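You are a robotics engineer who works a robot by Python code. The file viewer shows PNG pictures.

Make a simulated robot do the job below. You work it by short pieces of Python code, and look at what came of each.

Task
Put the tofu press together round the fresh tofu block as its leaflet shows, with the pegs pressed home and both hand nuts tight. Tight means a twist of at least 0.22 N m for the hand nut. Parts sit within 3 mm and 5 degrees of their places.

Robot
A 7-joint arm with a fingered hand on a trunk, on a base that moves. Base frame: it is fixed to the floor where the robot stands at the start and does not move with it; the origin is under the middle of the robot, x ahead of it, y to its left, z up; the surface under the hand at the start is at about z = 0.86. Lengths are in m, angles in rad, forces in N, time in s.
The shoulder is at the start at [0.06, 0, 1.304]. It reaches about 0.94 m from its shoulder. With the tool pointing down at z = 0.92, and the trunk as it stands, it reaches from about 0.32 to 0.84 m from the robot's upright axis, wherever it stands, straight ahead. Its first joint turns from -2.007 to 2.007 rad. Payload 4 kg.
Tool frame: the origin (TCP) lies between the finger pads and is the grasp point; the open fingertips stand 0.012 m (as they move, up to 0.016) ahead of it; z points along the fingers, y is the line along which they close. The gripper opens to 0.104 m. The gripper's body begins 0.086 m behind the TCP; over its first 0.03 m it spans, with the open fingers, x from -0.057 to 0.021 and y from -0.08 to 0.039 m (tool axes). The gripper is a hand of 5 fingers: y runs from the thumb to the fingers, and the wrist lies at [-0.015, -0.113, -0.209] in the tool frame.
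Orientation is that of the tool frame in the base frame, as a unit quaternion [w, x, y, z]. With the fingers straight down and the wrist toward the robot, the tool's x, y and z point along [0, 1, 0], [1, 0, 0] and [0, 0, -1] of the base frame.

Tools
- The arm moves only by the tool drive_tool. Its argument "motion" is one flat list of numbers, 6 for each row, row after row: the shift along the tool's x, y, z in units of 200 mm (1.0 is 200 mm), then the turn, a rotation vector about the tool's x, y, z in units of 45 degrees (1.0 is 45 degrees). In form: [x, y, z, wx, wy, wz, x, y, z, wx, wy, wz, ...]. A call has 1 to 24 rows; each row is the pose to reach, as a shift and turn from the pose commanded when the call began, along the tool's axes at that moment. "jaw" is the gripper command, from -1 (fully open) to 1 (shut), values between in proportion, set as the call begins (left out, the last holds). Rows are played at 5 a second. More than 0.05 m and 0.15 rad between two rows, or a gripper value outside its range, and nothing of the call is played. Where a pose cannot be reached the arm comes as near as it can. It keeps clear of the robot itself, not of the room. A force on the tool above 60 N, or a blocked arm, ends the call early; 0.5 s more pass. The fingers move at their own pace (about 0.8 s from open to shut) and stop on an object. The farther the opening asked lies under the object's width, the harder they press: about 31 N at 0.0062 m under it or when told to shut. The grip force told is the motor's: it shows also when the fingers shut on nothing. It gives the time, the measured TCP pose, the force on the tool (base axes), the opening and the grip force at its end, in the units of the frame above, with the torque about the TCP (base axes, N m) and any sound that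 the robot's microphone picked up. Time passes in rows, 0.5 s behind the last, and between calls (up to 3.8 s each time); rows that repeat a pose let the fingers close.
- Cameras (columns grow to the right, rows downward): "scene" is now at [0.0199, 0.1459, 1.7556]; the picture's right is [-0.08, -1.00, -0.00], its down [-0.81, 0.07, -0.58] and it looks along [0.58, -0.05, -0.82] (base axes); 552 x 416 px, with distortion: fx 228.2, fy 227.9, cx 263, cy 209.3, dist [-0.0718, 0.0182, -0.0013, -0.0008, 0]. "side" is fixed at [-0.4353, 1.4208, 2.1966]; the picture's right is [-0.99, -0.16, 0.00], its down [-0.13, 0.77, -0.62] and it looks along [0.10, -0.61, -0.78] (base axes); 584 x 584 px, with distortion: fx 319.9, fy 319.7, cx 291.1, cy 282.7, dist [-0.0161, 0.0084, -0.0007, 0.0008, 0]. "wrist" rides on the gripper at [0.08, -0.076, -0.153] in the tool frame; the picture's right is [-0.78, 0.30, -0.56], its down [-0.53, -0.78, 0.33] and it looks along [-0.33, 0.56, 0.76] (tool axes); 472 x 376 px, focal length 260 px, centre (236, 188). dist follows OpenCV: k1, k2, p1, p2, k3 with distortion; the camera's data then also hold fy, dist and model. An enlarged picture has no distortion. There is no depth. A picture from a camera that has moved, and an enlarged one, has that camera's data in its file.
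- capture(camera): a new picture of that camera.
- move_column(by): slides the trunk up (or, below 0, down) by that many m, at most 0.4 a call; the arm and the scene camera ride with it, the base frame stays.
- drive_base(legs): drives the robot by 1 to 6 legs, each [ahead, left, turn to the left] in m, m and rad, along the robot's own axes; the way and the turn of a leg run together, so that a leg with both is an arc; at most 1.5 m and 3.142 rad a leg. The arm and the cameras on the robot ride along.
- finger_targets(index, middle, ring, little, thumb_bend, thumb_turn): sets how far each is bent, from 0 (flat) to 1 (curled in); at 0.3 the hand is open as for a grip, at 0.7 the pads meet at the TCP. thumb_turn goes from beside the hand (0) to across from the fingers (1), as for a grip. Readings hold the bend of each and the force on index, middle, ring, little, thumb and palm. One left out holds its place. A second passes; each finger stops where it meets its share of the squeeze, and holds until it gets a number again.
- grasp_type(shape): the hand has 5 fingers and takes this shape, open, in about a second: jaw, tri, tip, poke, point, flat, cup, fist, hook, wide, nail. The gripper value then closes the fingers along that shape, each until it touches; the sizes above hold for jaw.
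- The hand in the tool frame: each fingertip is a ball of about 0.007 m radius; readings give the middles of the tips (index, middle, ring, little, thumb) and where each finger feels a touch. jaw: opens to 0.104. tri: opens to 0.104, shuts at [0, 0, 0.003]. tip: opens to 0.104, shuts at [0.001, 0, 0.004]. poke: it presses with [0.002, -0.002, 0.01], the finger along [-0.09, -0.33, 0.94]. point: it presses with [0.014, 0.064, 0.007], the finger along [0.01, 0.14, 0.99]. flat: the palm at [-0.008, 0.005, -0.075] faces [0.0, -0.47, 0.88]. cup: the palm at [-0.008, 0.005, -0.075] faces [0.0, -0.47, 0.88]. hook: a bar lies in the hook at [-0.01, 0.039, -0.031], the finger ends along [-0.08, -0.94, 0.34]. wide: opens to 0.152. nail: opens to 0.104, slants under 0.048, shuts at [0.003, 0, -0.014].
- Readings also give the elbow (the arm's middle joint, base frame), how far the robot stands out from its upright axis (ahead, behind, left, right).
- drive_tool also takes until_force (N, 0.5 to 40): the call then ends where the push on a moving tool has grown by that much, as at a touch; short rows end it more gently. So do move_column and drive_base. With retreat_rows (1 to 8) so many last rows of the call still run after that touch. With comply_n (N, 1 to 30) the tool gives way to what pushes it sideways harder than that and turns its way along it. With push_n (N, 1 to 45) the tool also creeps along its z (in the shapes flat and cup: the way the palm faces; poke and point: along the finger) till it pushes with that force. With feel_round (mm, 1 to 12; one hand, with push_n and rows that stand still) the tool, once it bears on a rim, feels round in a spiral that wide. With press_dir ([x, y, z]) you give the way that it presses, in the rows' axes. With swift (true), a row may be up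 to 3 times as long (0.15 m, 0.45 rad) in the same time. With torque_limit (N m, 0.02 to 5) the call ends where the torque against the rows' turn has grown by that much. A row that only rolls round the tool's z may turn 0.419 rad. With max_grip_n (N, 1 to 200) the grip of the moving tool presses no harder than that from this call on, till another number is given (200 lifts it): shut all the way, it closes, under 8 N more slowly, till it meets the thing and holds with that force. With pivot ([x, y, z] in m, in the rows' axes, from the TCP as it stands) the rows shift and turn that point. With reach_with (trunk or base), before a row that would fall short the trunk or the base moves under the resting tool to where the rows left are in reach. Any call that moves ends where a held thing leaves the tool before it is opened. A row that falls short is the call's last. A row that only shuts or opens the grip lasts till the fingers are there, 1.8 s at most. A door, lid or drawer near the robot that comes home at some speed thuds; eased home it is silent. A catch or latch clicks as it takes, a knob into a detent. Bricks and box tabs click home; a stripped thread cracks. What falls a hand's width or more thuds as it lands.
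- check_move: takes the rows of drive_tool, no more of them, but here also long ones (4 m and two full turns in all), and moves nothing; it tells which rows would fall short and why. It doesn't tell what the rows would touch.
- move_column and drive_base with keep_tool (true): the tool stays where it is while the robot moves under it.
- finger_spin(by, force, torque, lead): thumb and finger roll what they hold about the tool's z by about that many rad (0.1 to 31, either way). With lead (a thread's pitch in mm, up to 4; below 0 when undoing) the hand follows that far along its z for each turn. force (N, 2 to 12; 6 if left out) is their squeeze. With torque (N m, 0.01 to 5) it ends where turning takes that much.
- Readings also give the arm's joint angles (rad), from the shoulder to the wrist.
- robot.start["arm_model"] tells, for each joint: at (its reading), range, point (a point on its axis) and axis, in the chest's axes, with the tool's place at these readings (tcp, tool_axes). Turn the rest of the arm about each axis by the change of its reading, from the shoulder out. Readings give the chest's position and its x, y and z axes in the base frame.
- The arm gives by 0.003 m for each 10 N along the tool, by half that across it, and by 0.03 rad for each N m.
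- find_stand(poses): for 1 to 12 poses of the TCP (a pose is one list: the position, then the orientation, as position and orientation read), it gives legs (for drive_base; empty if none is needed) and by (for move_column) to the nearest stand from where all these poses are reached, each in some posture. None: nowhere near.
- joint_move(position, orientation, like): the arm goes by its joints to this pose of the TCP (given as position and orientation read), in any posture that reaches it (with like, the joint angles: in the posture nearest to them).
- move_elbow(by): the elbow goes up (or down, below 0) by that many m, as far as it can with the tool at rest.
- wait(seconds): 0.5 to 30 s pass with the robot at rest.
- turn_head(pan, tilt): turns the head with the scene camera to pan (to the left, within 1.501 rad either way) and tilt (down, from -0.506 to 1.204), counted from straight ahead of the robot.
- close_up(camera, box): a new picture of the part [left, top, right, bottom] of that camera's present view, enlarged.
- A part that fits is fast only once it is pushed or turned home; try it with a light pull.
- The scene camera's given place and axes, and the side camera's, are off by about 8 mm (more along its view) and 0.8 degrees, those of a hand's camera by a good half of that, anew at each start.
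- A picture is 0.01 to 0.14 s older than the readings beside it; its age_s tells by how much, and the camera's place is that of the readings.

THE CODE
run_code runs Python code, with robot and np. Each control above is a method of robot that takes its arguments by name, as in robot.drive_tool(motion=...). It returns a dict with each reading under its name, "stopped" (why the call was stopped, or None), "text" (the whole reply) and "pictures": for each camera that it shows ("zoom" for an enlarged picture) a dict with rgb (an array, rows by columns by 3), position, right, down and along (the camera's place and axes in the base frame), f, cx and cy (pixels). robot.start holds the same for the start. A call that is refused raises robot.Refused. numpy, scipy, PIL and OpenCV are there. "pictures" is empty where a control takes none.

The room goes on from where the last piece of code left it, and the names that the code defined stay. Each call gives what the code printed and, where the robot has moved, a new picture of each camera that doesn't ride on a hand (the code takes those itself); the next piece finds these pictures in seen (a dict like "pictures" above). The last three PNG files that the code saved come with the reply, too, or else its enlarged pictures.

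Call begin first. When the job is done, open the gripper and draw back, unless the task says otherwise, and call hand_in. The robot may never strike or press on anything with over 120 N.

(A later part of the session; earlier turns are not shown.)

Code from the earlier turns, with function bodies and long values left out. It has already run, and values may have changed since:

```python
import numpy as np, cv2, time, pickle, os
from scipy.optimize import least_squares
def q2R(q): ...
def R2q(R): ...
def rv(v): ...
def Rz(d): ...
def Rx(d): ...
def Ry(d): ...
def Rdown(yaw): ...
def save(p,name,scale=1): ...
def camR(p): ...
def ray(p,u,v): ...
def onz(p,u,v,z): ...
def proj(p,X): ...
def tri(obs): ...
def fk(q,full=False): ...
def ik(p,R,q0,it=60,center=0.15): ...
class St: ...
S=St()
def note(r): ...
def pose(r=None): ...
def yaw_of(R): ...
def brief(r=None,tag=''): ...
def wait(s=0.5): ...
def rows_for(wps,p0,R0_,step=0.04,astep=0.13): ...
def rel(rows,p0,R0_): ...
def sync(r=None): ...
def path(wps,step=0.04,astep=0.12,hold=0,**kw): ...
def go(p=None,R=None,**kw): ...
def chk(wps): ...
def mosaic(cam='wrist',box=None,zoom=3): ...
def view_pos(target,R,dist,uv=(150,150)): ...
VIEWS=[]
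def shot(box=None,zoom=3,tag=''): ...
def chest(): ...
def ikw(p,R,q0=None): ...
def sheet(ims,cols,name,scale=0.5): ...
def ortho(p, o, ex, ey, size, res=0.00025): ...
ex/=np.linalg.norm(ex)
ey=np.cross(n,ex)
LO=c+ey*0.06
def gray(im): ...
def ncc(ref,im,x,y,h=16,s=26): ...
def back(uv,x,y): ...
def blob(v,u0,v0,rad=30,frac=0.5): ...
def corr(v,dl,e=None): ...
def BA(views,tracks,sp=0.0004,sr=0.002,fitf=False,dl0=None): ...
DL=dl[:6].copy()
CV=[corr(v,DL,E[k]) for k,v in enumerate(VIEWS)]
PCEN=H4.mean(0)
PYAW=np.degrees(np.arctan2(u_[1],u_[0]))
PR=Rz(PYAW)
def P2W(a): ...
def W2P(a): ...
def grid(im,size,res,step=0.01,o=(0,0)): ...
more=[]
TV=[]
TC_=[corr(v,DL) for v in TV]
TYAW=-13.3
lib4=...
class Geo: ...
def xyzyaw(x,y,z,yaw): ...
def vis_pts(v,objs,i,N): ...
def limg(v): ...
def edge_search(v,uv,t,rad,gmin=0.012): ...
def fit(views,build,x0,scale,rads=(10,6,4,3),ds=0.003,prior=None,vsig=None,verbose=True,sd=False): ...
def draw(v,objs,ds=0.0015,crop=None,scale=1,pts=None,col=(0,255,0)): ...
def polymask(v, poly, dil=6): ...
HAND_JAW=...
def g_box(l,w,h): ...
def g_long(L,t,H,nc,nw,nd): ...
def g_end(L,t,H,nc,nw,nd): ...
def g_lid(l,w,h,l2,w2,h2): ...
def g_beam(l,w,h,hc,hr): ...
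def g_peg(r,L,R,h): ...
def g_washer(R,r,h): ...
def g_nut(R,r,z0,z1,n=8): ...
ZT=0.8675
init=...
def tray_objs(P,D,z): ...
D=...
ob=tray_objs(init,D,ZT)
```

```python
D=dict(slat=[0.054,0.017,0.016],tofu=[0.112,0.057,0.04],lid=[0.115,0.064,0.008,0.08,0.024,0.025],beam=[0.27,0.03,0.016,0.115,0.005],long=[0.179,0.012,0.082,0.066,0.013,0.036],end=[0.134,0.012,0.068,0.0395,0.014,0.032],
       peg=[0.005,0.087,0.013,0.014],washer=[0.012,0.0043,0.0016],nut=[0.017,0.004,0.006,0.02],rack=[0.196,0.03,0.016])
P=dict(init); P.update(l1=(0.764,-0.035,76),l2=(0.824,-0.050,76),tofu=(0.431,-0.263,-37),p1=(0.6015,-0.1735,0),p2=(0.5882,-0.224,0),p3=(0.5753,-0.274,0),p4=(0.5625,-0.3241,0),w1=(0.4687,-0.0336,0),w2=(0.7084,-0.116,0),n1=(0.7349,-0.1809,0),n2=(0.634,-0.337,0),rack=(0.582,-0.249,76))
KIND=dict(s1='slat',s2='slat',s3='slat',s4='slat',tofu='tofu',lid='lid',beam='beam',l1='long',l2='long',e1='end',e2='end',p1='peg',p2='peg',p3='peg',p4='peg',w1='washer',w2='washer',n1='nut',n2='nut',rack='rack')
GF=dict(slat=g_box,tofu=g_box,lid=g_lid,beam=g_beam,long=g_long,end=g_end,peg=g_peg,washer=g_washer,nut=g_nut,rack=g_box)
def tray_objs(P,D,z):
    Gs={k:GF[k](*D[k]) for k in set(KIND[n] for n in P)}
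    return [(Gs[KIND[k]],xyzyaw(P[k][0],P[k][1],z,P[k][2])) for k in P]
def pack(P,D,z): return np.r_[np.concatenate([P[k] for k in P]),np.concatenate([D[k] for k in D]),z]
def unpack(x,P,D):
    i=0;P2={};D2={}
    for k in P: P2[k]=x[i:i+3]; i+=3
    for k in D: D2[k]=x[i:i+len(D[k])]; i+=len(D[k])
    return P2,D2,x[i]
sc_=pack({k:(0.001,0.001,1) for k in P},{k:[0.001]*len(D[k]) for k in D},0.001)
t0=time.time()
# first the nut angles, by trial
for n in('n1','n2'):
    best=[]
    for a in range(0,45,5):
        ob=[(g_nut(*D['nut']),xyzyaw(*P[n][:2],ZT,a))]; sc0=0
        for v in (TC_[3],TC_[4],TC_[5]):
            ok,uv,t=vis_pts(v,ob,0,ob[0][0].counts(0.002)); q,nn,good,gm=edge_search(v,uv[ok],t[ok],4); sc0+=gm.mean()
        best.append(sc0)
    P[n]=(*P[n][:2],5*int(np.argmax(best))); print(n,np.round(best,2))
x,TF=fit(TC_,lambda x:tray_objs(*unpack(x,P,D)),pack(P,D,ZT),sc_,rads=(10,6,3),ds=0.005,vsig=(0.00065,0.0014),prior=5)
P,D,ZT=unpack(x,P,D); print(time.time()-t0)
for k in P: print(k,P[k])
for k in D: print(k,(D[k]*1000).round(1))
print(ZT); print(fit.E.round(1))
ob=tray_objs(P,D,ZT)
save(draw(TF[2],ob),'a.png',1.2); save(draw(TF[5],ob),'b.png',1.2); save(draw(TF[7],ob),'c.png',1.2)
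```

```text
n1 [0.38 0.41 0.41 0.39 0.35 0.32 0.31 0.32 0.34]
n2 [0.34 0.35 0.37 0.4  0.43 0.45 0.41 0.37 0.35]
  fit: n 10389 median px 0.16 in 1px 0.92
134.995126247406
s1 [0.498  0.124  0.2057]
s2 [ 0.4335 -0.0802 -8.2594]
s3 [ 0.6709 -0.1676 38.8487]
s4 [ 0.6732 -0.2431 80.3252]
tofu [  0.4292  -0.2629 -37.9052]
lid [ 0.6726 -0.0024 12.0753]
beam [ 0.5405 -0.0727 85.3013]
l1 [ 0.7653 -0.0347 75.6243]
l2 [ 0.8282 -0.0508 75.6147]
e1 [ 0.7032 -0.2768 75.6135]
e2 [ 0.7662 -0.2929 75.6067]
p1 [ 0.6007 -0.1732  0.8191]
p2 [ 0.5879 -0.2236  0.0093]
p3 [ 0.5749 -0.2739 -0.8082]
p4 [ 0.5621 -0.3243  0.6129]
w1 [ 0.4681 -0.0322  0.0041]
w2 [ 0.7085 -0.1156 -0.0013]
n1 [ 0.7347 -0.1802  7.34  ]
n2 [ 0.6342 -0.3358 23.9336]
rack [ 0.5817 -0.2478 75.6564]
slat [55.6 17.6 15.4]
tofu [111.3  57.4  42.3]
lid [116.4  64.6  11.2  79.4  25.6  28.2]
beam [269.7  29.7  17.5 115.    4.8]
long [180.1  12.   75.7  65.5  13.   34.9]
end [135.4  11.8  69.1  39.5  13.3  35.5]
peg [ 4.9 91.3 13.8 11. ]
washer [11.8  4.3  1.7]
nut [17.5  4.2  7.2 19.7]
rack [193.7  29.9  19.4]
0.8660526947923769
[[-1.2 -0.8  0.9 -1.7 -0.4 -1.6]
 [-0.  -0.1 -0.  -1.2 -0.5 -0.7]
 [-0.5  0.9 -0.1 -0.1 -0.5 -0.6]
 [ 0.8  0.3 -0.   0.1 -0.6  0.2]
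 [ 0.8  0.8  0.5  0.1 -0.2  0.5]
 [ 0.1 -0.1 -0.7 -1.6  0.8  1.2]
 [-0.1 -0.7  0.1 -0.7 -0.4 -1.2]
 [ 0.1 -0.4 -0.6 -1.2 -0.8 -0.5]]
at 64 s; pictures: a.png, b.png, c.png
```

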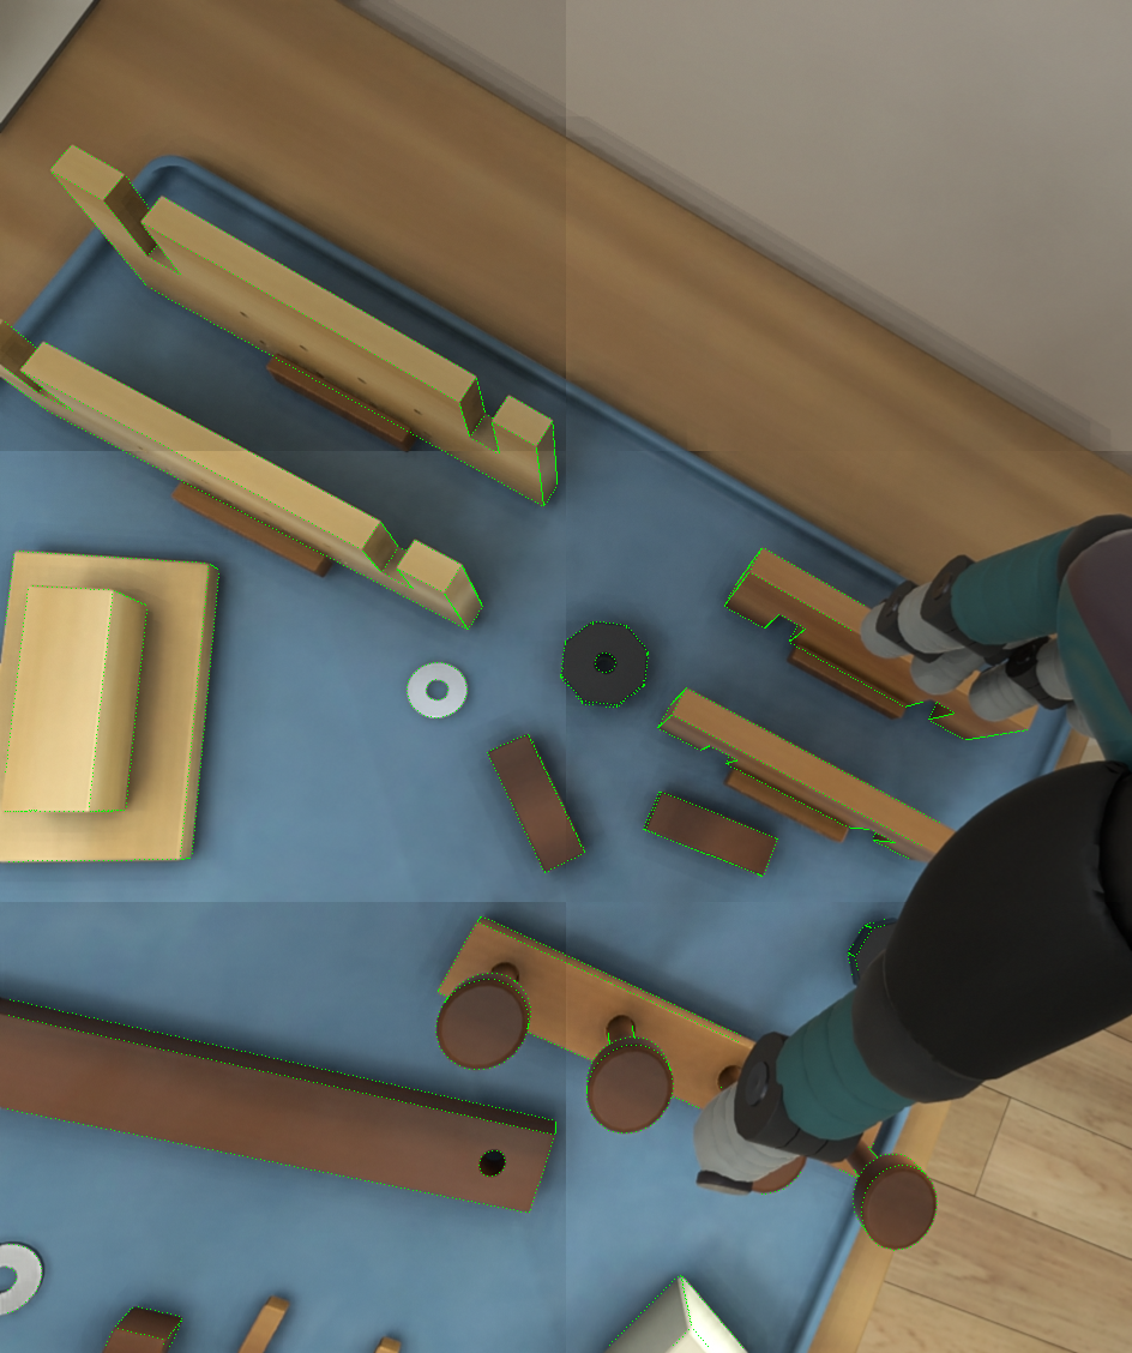

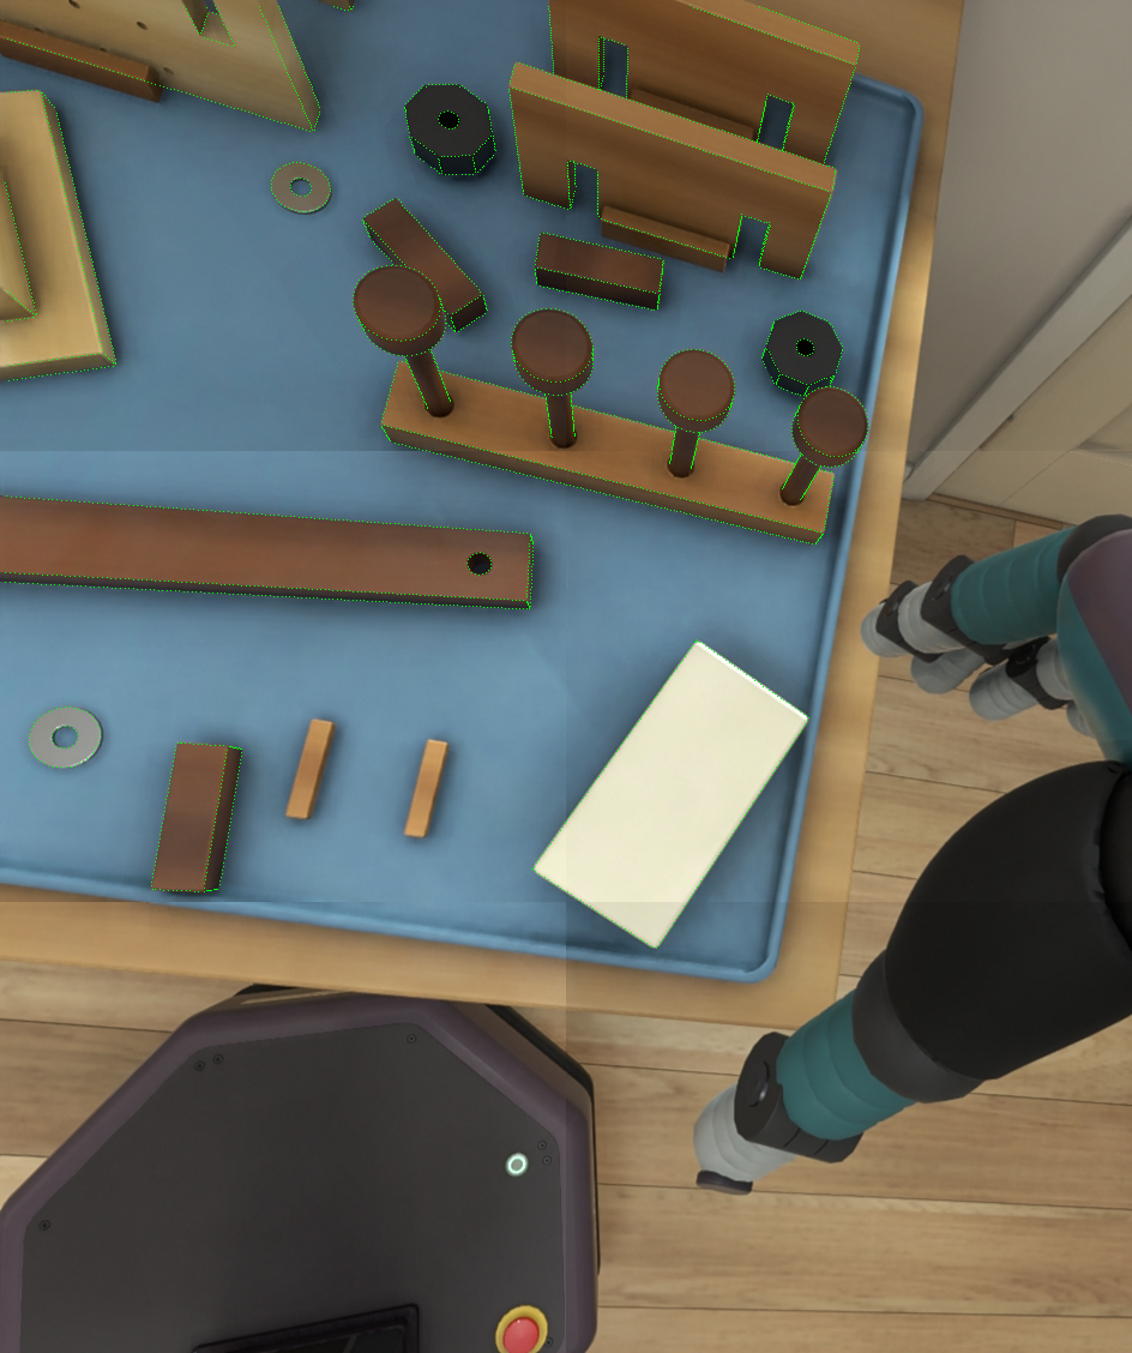

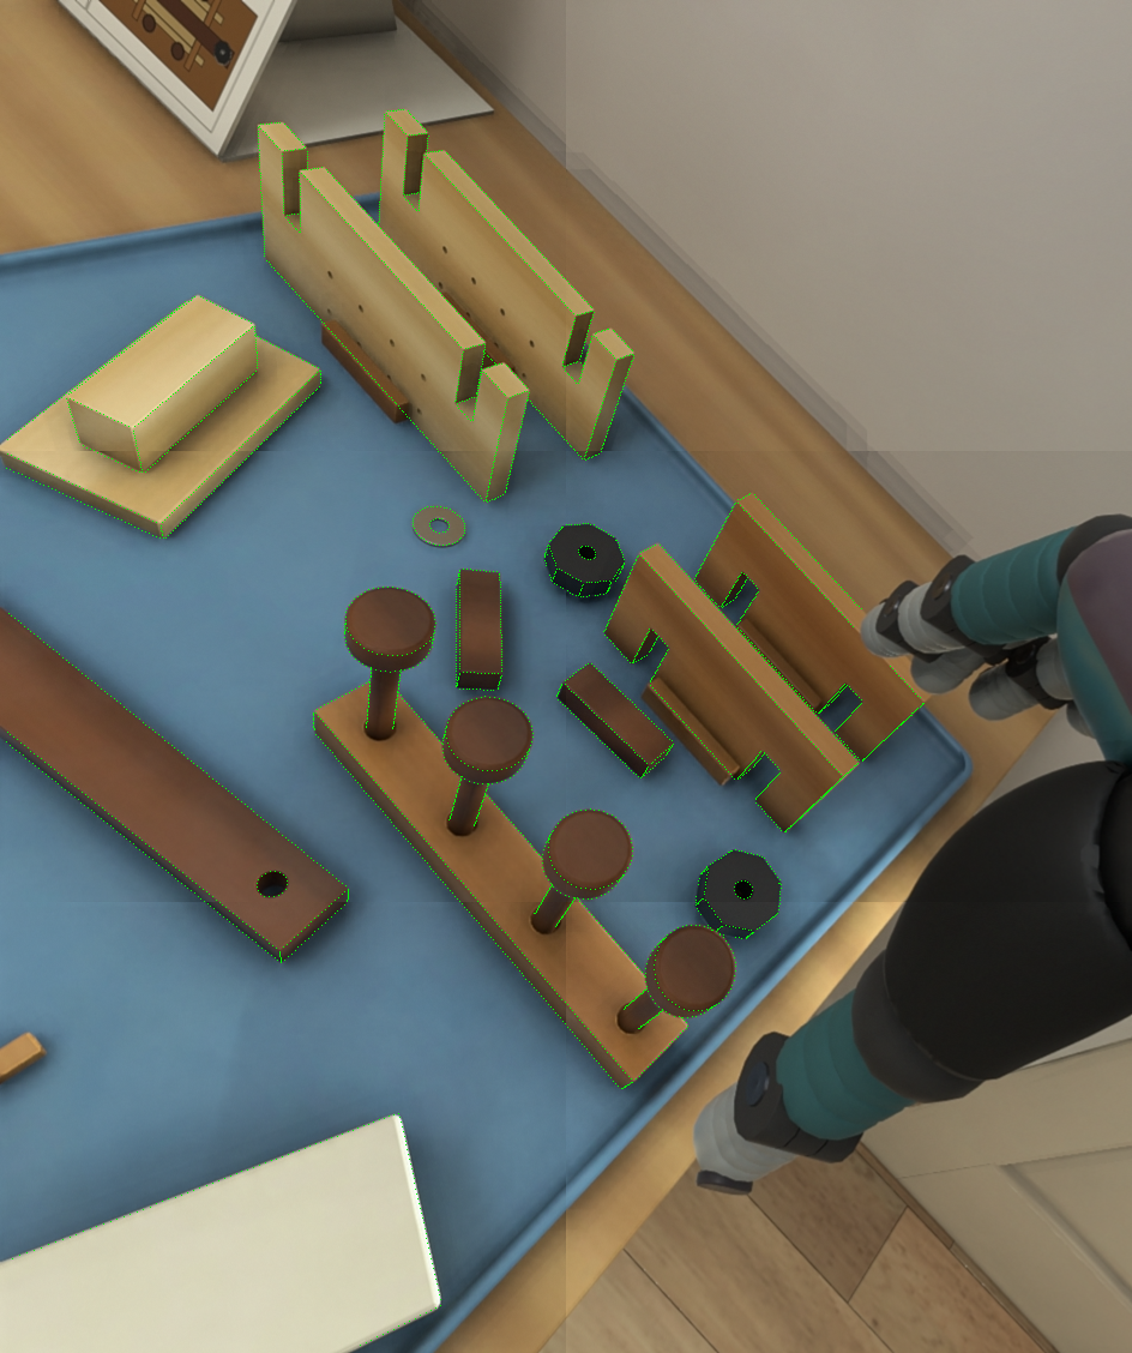

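```python
lib5=r'''
def g_press(th=0.028,hp=0.098,hs=0.128,rp=0.012,rs=0.004,pu=0.115,outer=True):
    g=Geo(); g.add_box((0,0,-th/2),(0.29,0.18,th),outer)
    for u in(-0.0435,-0.0145,0.0145,0.0435): g.rect(u,0,0.019,0.057,0)
    for v in(-0.0395,0.0395): g.rect(0,v,0.181,0.013,0)
    for u in(-0.036,0.036):
        for v in(-0.055,0.055): g.circ.append((u,v,0.0055,0))
    for u in(-pu,pu): g.add_cyl(u,0,rp,0,hp); g.add_cyl(u,0,rs,hp,hs,bot=False)
    return g
'''
open('/workdir/lib5.py','w').write(lib5); exec(lib5)
for v in CV: v['mask']=polymask(v,HAND_JAW)
sel=[CV[k] for k in (0,1,2,3,5,6,7,8,9,14,15)]
x,PF=fit(sel,lambda x:[(g_press(*x[4:]),xyzyaw(*x[:4]))],[*PCEN,PYAW,0.028,0.096,0.128,0.012,0.004,0.115],[0.001]*3+[1]+[0.001]*6,rads=(12,8,4,3),ds=0.004,prior=10)
print(x); PX=x.copy()
ob=[(g_press(*x[4:]),xyzyaw(*x[:4]))]
save(draw(CV[1],ob,crop=[0],scale=1.5),'a.png')
# side-on ortho to read pocket and groove depth
v=CV[9]
a=ortho(v,P2W([0,-0.0285,0]),-PR[:,0],[0,0,1],(0.13,0.03),0.0001)[0]; b=ortho(v,P2W([0,-0.046,0]),-PR[:,0],[0,0,1],(0.13,0.03),0.0001)[0]
sheet([grid(a,(0.13,0.03),0.0001,0.005),grid(b,(0.13,0.03),0.0001,0.005)],1,'b.png',1)
lf=[ortho(CV[k],LO,ex,ey,(0.46,0.34),0.0003)[0] for k in (11,)]
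save(lf[0],'c.png')
```

```text
fit: n 9534 median px 0.36 in 1px 0.92
[ 0.6904  0.3811  0.8912 55.8262  0.0268  0.0945  0.1292  0.0118  0.0039  0.1149]
at 64 s; pictures: a.png, b.png, c.png
```

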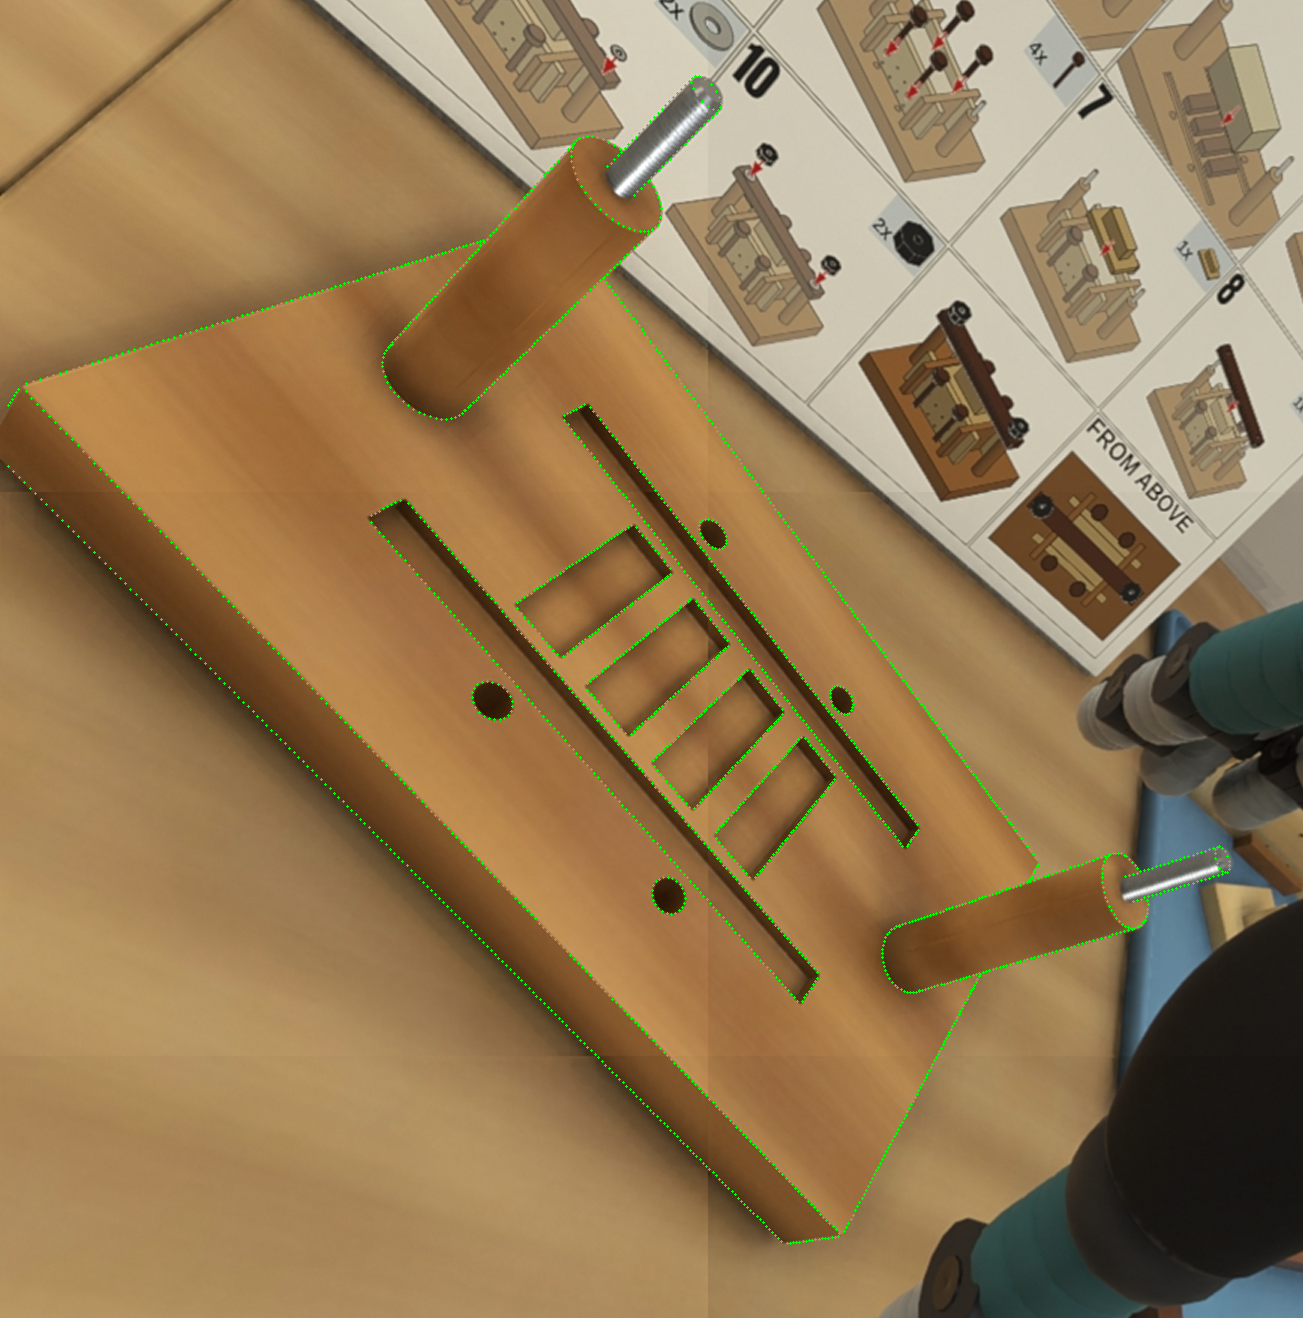

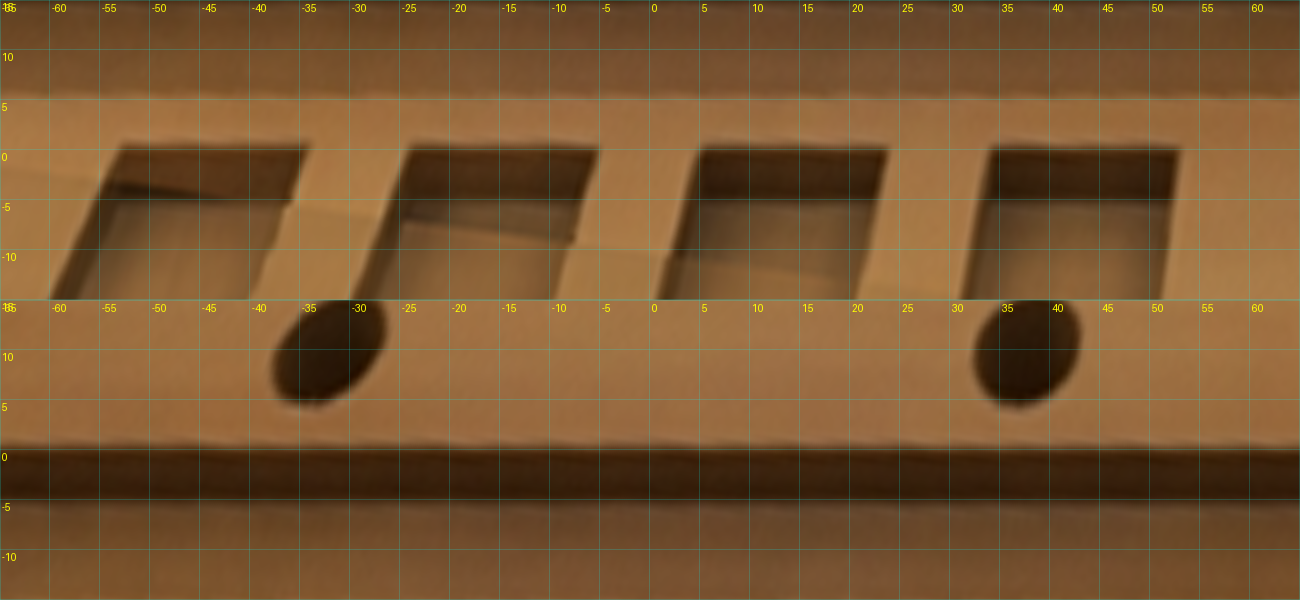

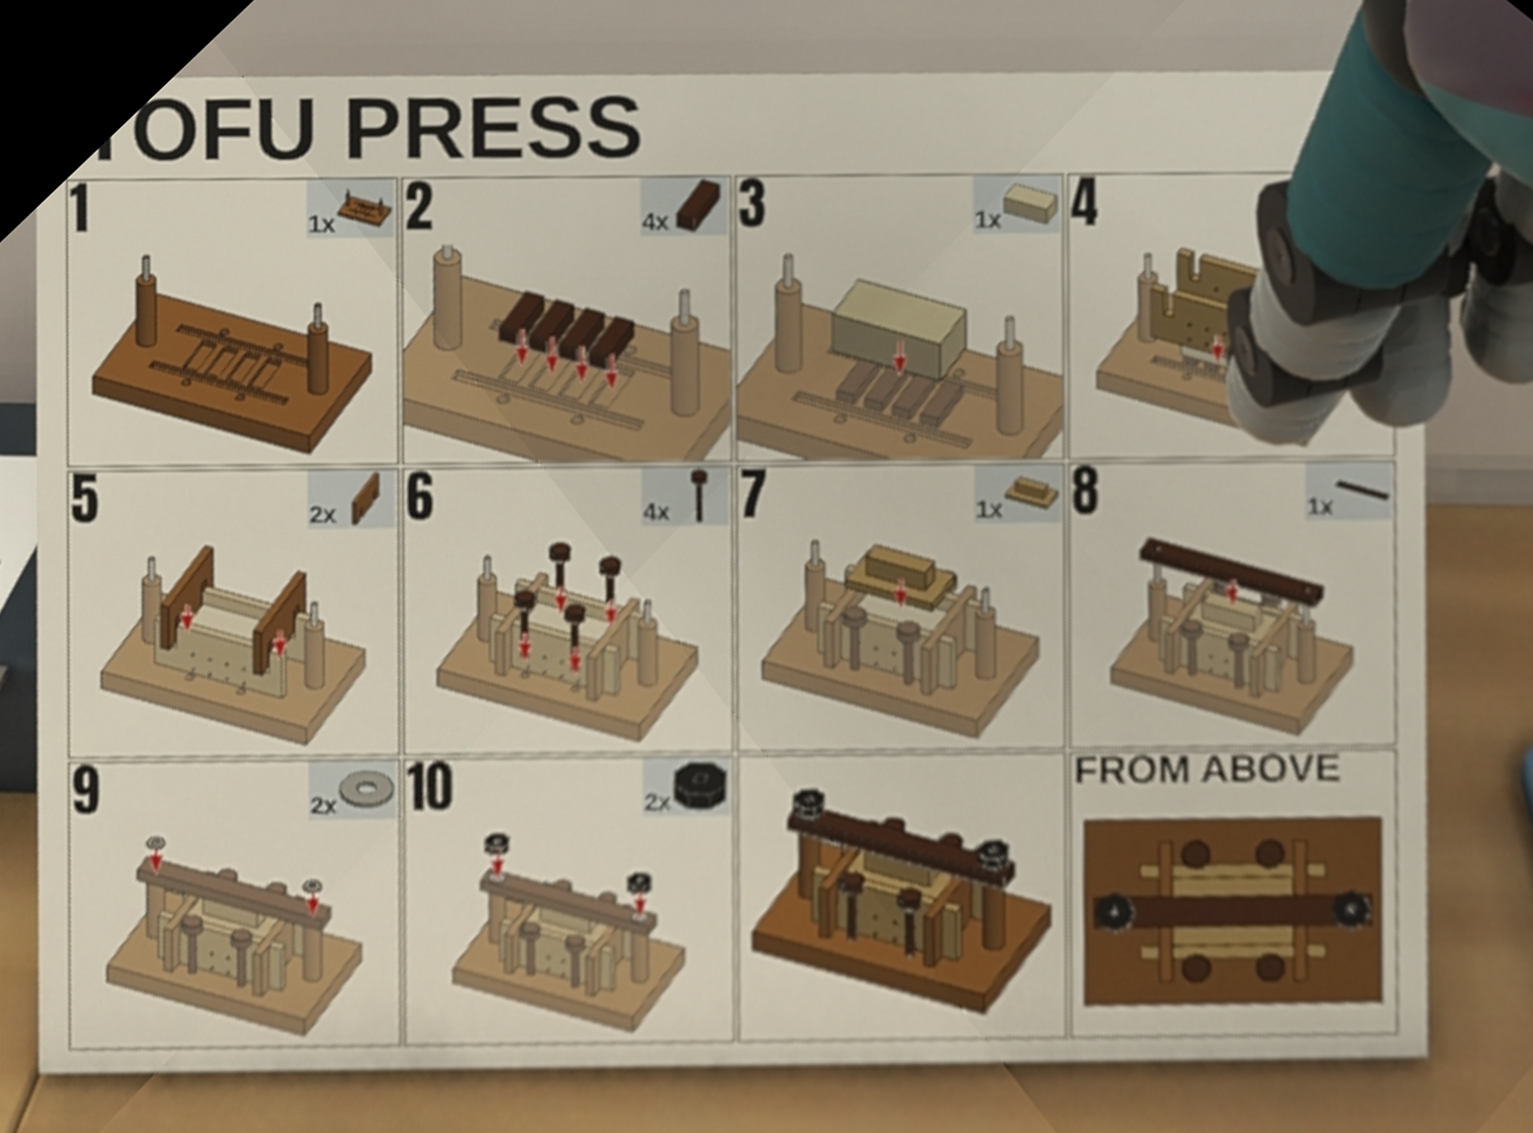

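```python
r=go([0.50,0.10,1.12],Rdown(-10)); brief()
def grip(j,n=1,**kw):
    return note(robot.drive_tool(motion=[0.0]*(6*n),jaw=float(j),**kw))
TIPS={}
for shp in ('tip','tri','nail','jaw'):
    r=note(robot.grasp_type(shape=shp)); print(shp,r['opening'],r['bend'],r['fingertips'])
    TIPS[shp]=[]
    for j in (-1,-0.6,-0.3,0,0.3,0.6,0.8):
        r=grip(j,3); print('  ',j,r['opening'],r['bend'],r['fingertips']); TIPS[shp].append((j,r['opening'],np.array(r['fingertips'])))
r=note(robot.grasp_type(shape='tip')); r=grip(-0.1,3)
m=shot(zoom=2); save(m,'a.png')
c=proj(robot.capture(camera='side')['pictures']['side'],S.cp+[0,0,0.06])[0]
save(robot.close_up(camera='side',box=[c[0]-48,c[1]-48,c[0]+48,c[1]+48])['pictures']['zoom'],'b.png',1.5)
```

```text
p [0.4991 0.0989 1.1216] yaw -9.98 z [ 0.0005  0.0056 -1.    ] F [0.4, -0.1, 0.3] T [-0.02, 0.0, 0.02] open 0.104 gf 0.0 ff [0.0, 0.0, 0.0, 0.0, 0.1, 0.0] stop None 
tip 0.1036 [0.3, 0.9, 0.92, 0.93, 0.3, 0.97] [[-0.0001, 0.0581, 0.0031], [-0.009, -0.004, -0.0432], [-0.0256, -0.0085, -0.0501], [-0.0366, -0.0101, -0.0569], [0.0003, -0.0583, 0.0022]]
   -1 0.104 [0.3, 0.93, 0.95, 0.96, 0.3, 0.97] [[0.0003, 0.0583, 0.0019], [-0.0092, -0.0042, -0.0472], [-0.0257, -0.0071, -0.0551], [-0.0364, -0.0077, -0.0627], [-0.0009, -0.0597, 0.0016]]
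   -0.6 0.0828 [0.37, 0.93, 0.95, 0.96, 0.39, 0.99] [[-0.0005, 0.0491, 0.0043], [-0.0092, -0.0042, -0.0472], [-0.0249, -0.007, -0.0563], [-0.0371, -0.0081, -0.0623], [-0.0008, -0.0499, 0.0035]]
   -0.3 0.0692 [0.44, 0.93, 0.95, 0.96, 0.44, 1.0] [[0.0002, 0.0397, 0.0045], [-0.0092, -0.0042, -0.0472], [-0.0248, -0.0076, -0.0539], [-0.0369, -0.0081, -0.0617], [0.0, -0.0406, 0.0031]]
   0 0.0503 [0.49, 0.93, 0.95, 0.96, 0.52, 1.0] [[-0.0007, 0.034, 0.0038], [-0.0092, -0.0042, -0.0472], [-0.0248, -0.0076, -0.0539], [-0.0369, -0.0081, -0.0617], [0.0006, -0.0331, 0.0027]]
   0.3 0.0359 [0.56, 0.93, 0.95, 0.96, 0.57, 1.0] [[-0.0005, 0.0252, 0.0038], [-0.0091, -0.003, -0.0479], [-0.0248, -0.0076, -0.0539], [-0.0364, -0.0088, -0.0624], [-0.0004, -0.0266, 0.0034]]
   0.6 0.0203 [0.62, 0.93, 0.95, 0.96, 0.62, 1.0] [[0.0005, 0.0174, 0.0041], [-0.0093, -0.0033, -0.0471], [-0.0248, -0.0076, -0.0539], [-0.0363, -0.0083, -0.0619], [0.0002, -0.0172, 0.0023]]
   0.8 0.0106 [0.66, 0.93, 0.95, 0.96, 0.66, 1.0] [[0.0007, 0.0119, 0.0041], [-0.0093, -0.0033, -0.0471], [-0.0248, -0.0076, -0.0539], [-0.0363, -0.0083, -0.0619], [-0.0006, -0.0129, 0.0026]]
tri 0.0937 [0.32, 0.33, 0.95, 0.96, 0.35, 0.98] [[0.008, 0.0572, 0.0032], [-0.0087, 0.055, 0.0045], [-0.0248, -0.0076, -0.0539], [-0.0363, -0.0083, -0.0619], [0.0002, -0.0594, 0.0002]]
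   -1 0.0945 [0.31, 0.3, 0.95, 0.96, 0.35, 0.97] [[0.0092, 0.0581, 0.0026], [-0.009, 0.0588, 0.0034], [-0.0248, -0.0076, -0.0539], [-0.0363, -0.0083, -0.0619], [-0.0002, -0.0602, 0.0013]]
   -0.6 0.0847 [0.38, 0.38, 0.95, 0.96, 0.37, 0.98] [[0.0089, 0.0491, 0.0039], [-0.0088, 0.0477, 0.0039], [-0.0248, -0.0076, -0.0539], [-0.0363, -0.0083, -0.0619], [-0.0006, -0.0485, 0.0028]]
   -0.3 0.0692 [0.44, 0.44, 0.95, 0.96, 0.43, 0.99] [[0.007, 0.041, 0.004], [-0.009, 0.0414, 0.0042], [-0.0248, -0.0076, -0.0539], [-0.0371, -0.008, -0.0608], [-0.0002, -0.0413, 0.0032]]
   0 0.0508 [0.5, 0.5, 0.95, 0.96, 0.51, 1.0] [[0.0092, 0.033, 0.0039], [-0.009, 0.033, 0.0037], [-0.0248, -0.0076, -0.0539], [-0.0363, -0.0079, -0.0615], [-0.0008, -0.0343, 0.0034]]
   0.3 0.034 [0.56, 0.56, 0.95, 0.96, 0.57, 1.0] [[0.0079, 0.0254, 0.0029], [-0.009, 0.0246, 0.0045], [-0.0248, -0.0076, -0.0539], [-0.0353, -0.0079, -0.0606], [0.0004, -0.0252, 0.0029]]
   0.6 0.0195 [0.62, 0.63, 0.95, 0.96, 0.63, 1.0] [[0.0085, 0.018, 0.004], [-0.009, 0.0168, 0.0036], [-0.025, -0.0072, -0.0557], [-0.036, -0.0076, -0.0617], [0.0, -0.0182, 0.0034]]
   0.8 0.009 [0.65, 0.66, 0.95, 0.96, 0.66, 1.0] [[0.0081, 0.013, 0.0033], [-0.0086, 0.0117, 0.0041], [-0.0248, -0.0066, -0.0555], [-0.0353, -0.008, -0.0609], [0.0002, -0.0126, 0.0032]]
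nail 0.0922 [0.32, 0.91, 0.95, 0.96, 0.34, 0.99] [[0.0018, 0.057, 0.0031], [-0.01, -0.0058, -0.0439], [-0.0248, -0.0066, -0.0555], [-0.0353, -0.008, -0.0609], [-0.0011, -0.0579, 0.0012]]
   -1 0.0906 [0.31, 0.93, 0.95, 0.96, 0.35, 0.98] [[0.0011, 0.0581, 0.0015], [-0.0087, -0.0039, -0.0463], [-0.0248, -0.0066, -0.0555], [-0.0353, -0.008, -0.0609], [0.0005, -0.0606, 0.001]]
   -0.6 0.0835 [0.38, 0.93, 0.95, 0.96, 0.37, 0.99] [[-0.0002, 0.0476, 0.0037], [-0.0087, -0.0039, -0.0463], [-0.0248, -0.0066, -0.0555], [-0.0361, -0.0078, -0.0625], [-0.0009, -0.0478, 0.0031]]
   -0.3 0.0665 [0.45, 0.93, 0.95, 0.96, 0.4, 1.0] [[0.0008, 0.0407, 0.0002], [-0.0087, -0.0039, -0.0463], [-0.0248, -0.0066, -0.0555], [-0.0369, -0.0075, -0.0608], [-0.0011, -0.0413, -0.0001]]
   0 0.0516 [0.57, 0.93, 0.95, 0.96, 0.38, 1.0] [[0.0, 0.0337, -0.0106], [-0.0087, -0.0039, -0.0463], [-0.0248, -0.0066, -0.0555], [-0.0358, -0.0078, -0.0619], [0.0004, -0.0336, -0.0117]]
   0.3 0.0358 [0.67, 0.93, 0.95, 0.96, 0.47, 1.0] [[0.0017, 0.0244, -0.0144], [-0.0087, -0.0039, -0.0463], [-0.0248, -0.0066, -0.0555], [-0.0358, -0.0078, -0.0619], [0.0022, -0.0264, -0.0149]]
   0.6 0.0203 [0.72, 0.93, 0.95, 0.96, 0.5, 1.0] [[0.0035, 0.0157, -0.0142], [-0.0087, -0.0039, -0.0463], [-0.0248, -0.0066, -0.0555], [-0.0358, -0.0078, -0.0619], [0.0014, -0.0177, -0.0145]]
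   0.8 0.0093 [0.74, 0.93, 0.95, 0.96, 0.5, 1.0] [[0.0032, 0.0126, -0.0136], [-0.0087, -0.0039, -0.0463], [-0.0254, -0.0069, -0.0564], [-0.0372, -0.0084, -0.0624], [0.0017, -0.0136, -0.0148]]
jaw 0.097 [0.32, 0.34, 0.35, 0.41, 0.33, 0.97] [[0.0051, 0.0565, 0.0033], [-0.0108, 0.0539, 0.0057], [-0.0274, 0.0522, 0.0016], [-0.0428, 0.0484, -0.0138], [0.0009, -0.0582, 0.0019]]
   -1 0.0982 [0.3, 0.3, 0.3, 0.3, 0.34, 0.97] [[0.0066, 0.0582, 0.0027], [-0.0111, 0.0593, 0.0043], [-0.0282, 0.0595, -0.0005], [-0.0435, 0.0574, -0.0193], [0.0, -0.0591, 0.002]]
   -0.6 0.0839 [0.38, 0.38, 0.38, 0.38, 0.37, 0.98] [[0.0056, 0.049, 0.0045], [-0.0108, 0.0491, 0.0043], [-0.0283, 0.0496, -0.0002], [-0.0416, 0.0495, -0.0147], [0.0001, -0.0501, 0.0025]]
   -0.3 0.0688 [0.44, 0.44, 0.44, 0.45, 0.43, 0.99] [[0.0067, 0.0403, 0.0044], [-0.011, 0.0409, 0.0039], [-0.027, 0.0419, 0.0002], [-0.0417, 0.0403, -0.0121], [0.0001, -0.0408, 0.0031]]
   0 0.0523 [0.5, 0.5, 0.5, 0.5, 0.51, 1.0] [[0.0054, 0.0329, 0.0043], [-0.0103, 0.0323, 0.004], [-0.0267, 0.0331, -0.0005], [-0.0423, 0.0365, -0.0117], [0.0001, -0.034, 0.0037]]
   0.3 0.0355 [0.56, 0.56, 0.56, 0.56, 0.57, 1.0] [[0.0058, 0.025, 0.0041], [-0.0116, 0.0248, 0.0033], [-0.0271, 0.0256, 0.0], [-0.0416, 0.0272, -0.0135], [-0.0004, -0.0267, 0.0026]]
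   0.6 0.0199 [0.62, 0.61, 0.62, 0.62, 0.62, 1.0] [[0.006, 0.0162, 0.0042], [-0.0111, 0.0184, 0.0042], [-0.0266, 0.018, 0.0006], [-0.0428, 0.0201, -0.0133], [-0.0002, -0.018, 0.0028]]
   0.8 0.0085 [0.7, 0.69, 0.66, 0.66, 0.76, 1.0] [[0.0056, 0.0083, 0.0028], [-0.0106, 0.0105, 0.0028], [-0.0268, 0.0133, 0.0004], [-0.0431, 0.0149, -0.0134], [0.0006, -0.0027, -0.0001]]
at 110 s; pictures: scene, side, a.png, b.png
```

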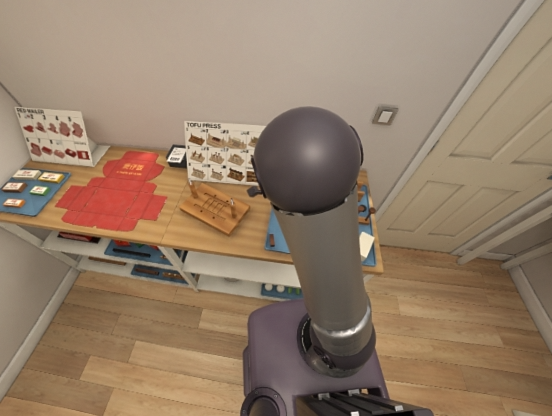

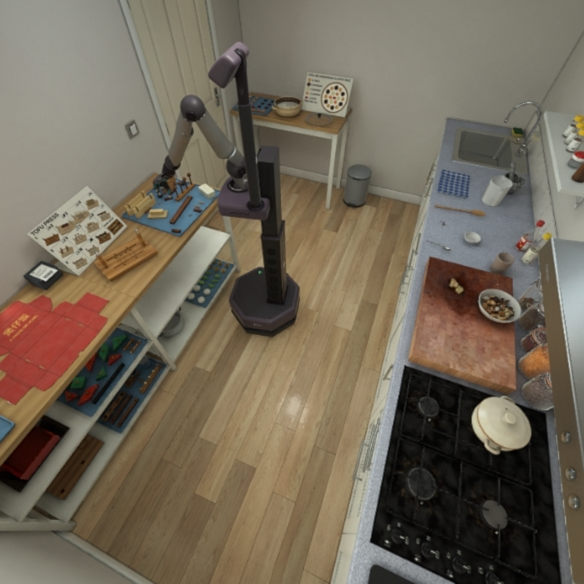

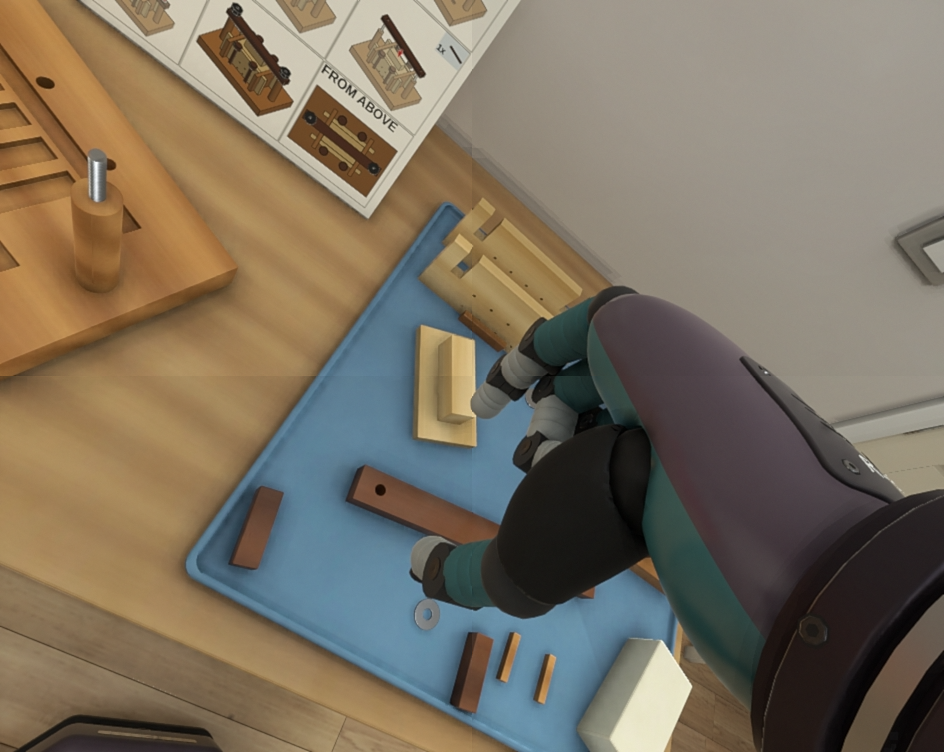

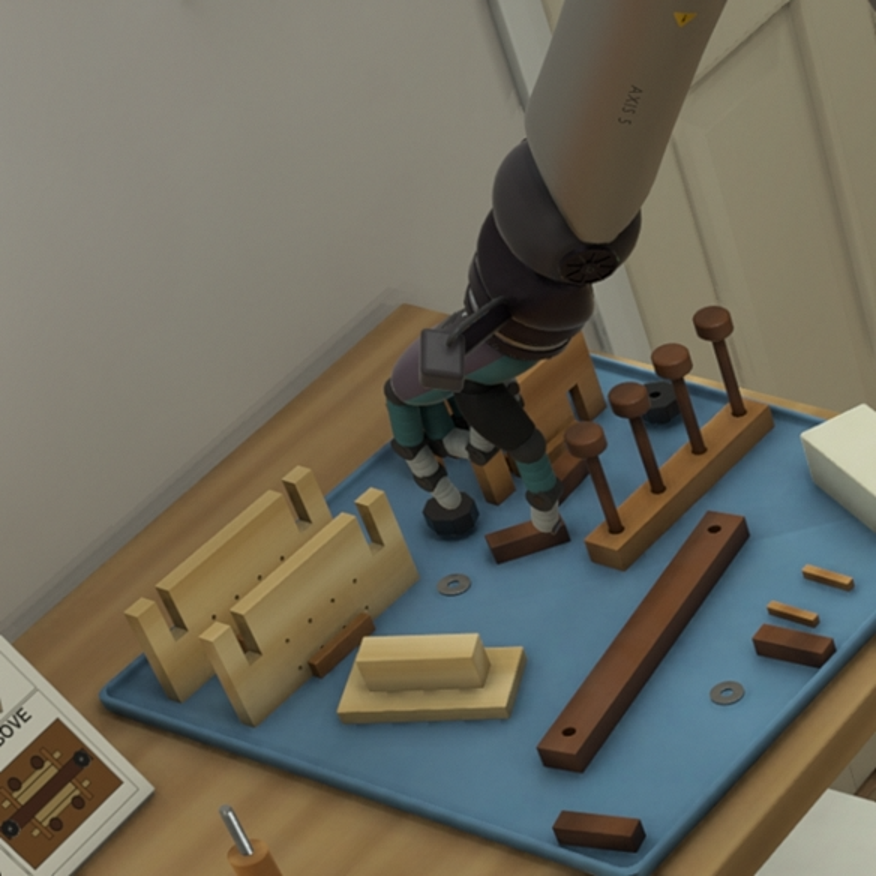

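```python
v=corr(VIEWS[-1],DL)
GP=g_press(0.0275,0.095,0.130,0.0119,0.004,0.115)
x,_=fit([v],lambda x:[(GP,xyzyaw(*x))],PX[:4],[0.001]*3+[1],rads=(10,6,3)); print(x,x-PX[:4])
# rim section: average along the rim for each view
TD=Rz(75.62)[:,0]; TN=Rz(75.62-90)[:,0]
o=np.array([0.415,-0.02,0.872]); ims=[]
for k in (0,1,5,6):
    acc=np.mean([ortho(TF[k],o+TD*s,TN,[0,0,1],(0.05,0.03),0.0001)[0].astype(float) for s in np.linspace(-0.01,0.01,9)],0)
    ims.append(grid(np.clip(acc*1.3,0,255).astype(np.uint8),(0.05,0.03),0.0001,0.005,(0,0.872)))
sheet(ims,2,'a.png',1.4)
for k in('s1','s2'):
    c=np.array([*P[k][:2],0.872]); Rk=Rz(P[k][2])
    print(k,[round(float((c+Rk@[-0.028,s,0]-o)@TN)*1000,1) for s in(-0.009,0,0.009)])
save(draw(TF[6],tray_objs(P,D,ZT),crop=[1],scale=4),'b.png')
```

```text
fit: n 506 median px 0.29 in 1px 0.94
[ 0.6906  0.3808  0.89   55.9516] [ 0.0003 -0.0003 -0.0012  0.1255]
s1 [19.8, 17.6, 15.3]
s2 [6.0, 5.0, 4.0]
at 110 s; pictures: a.png, b.png
```

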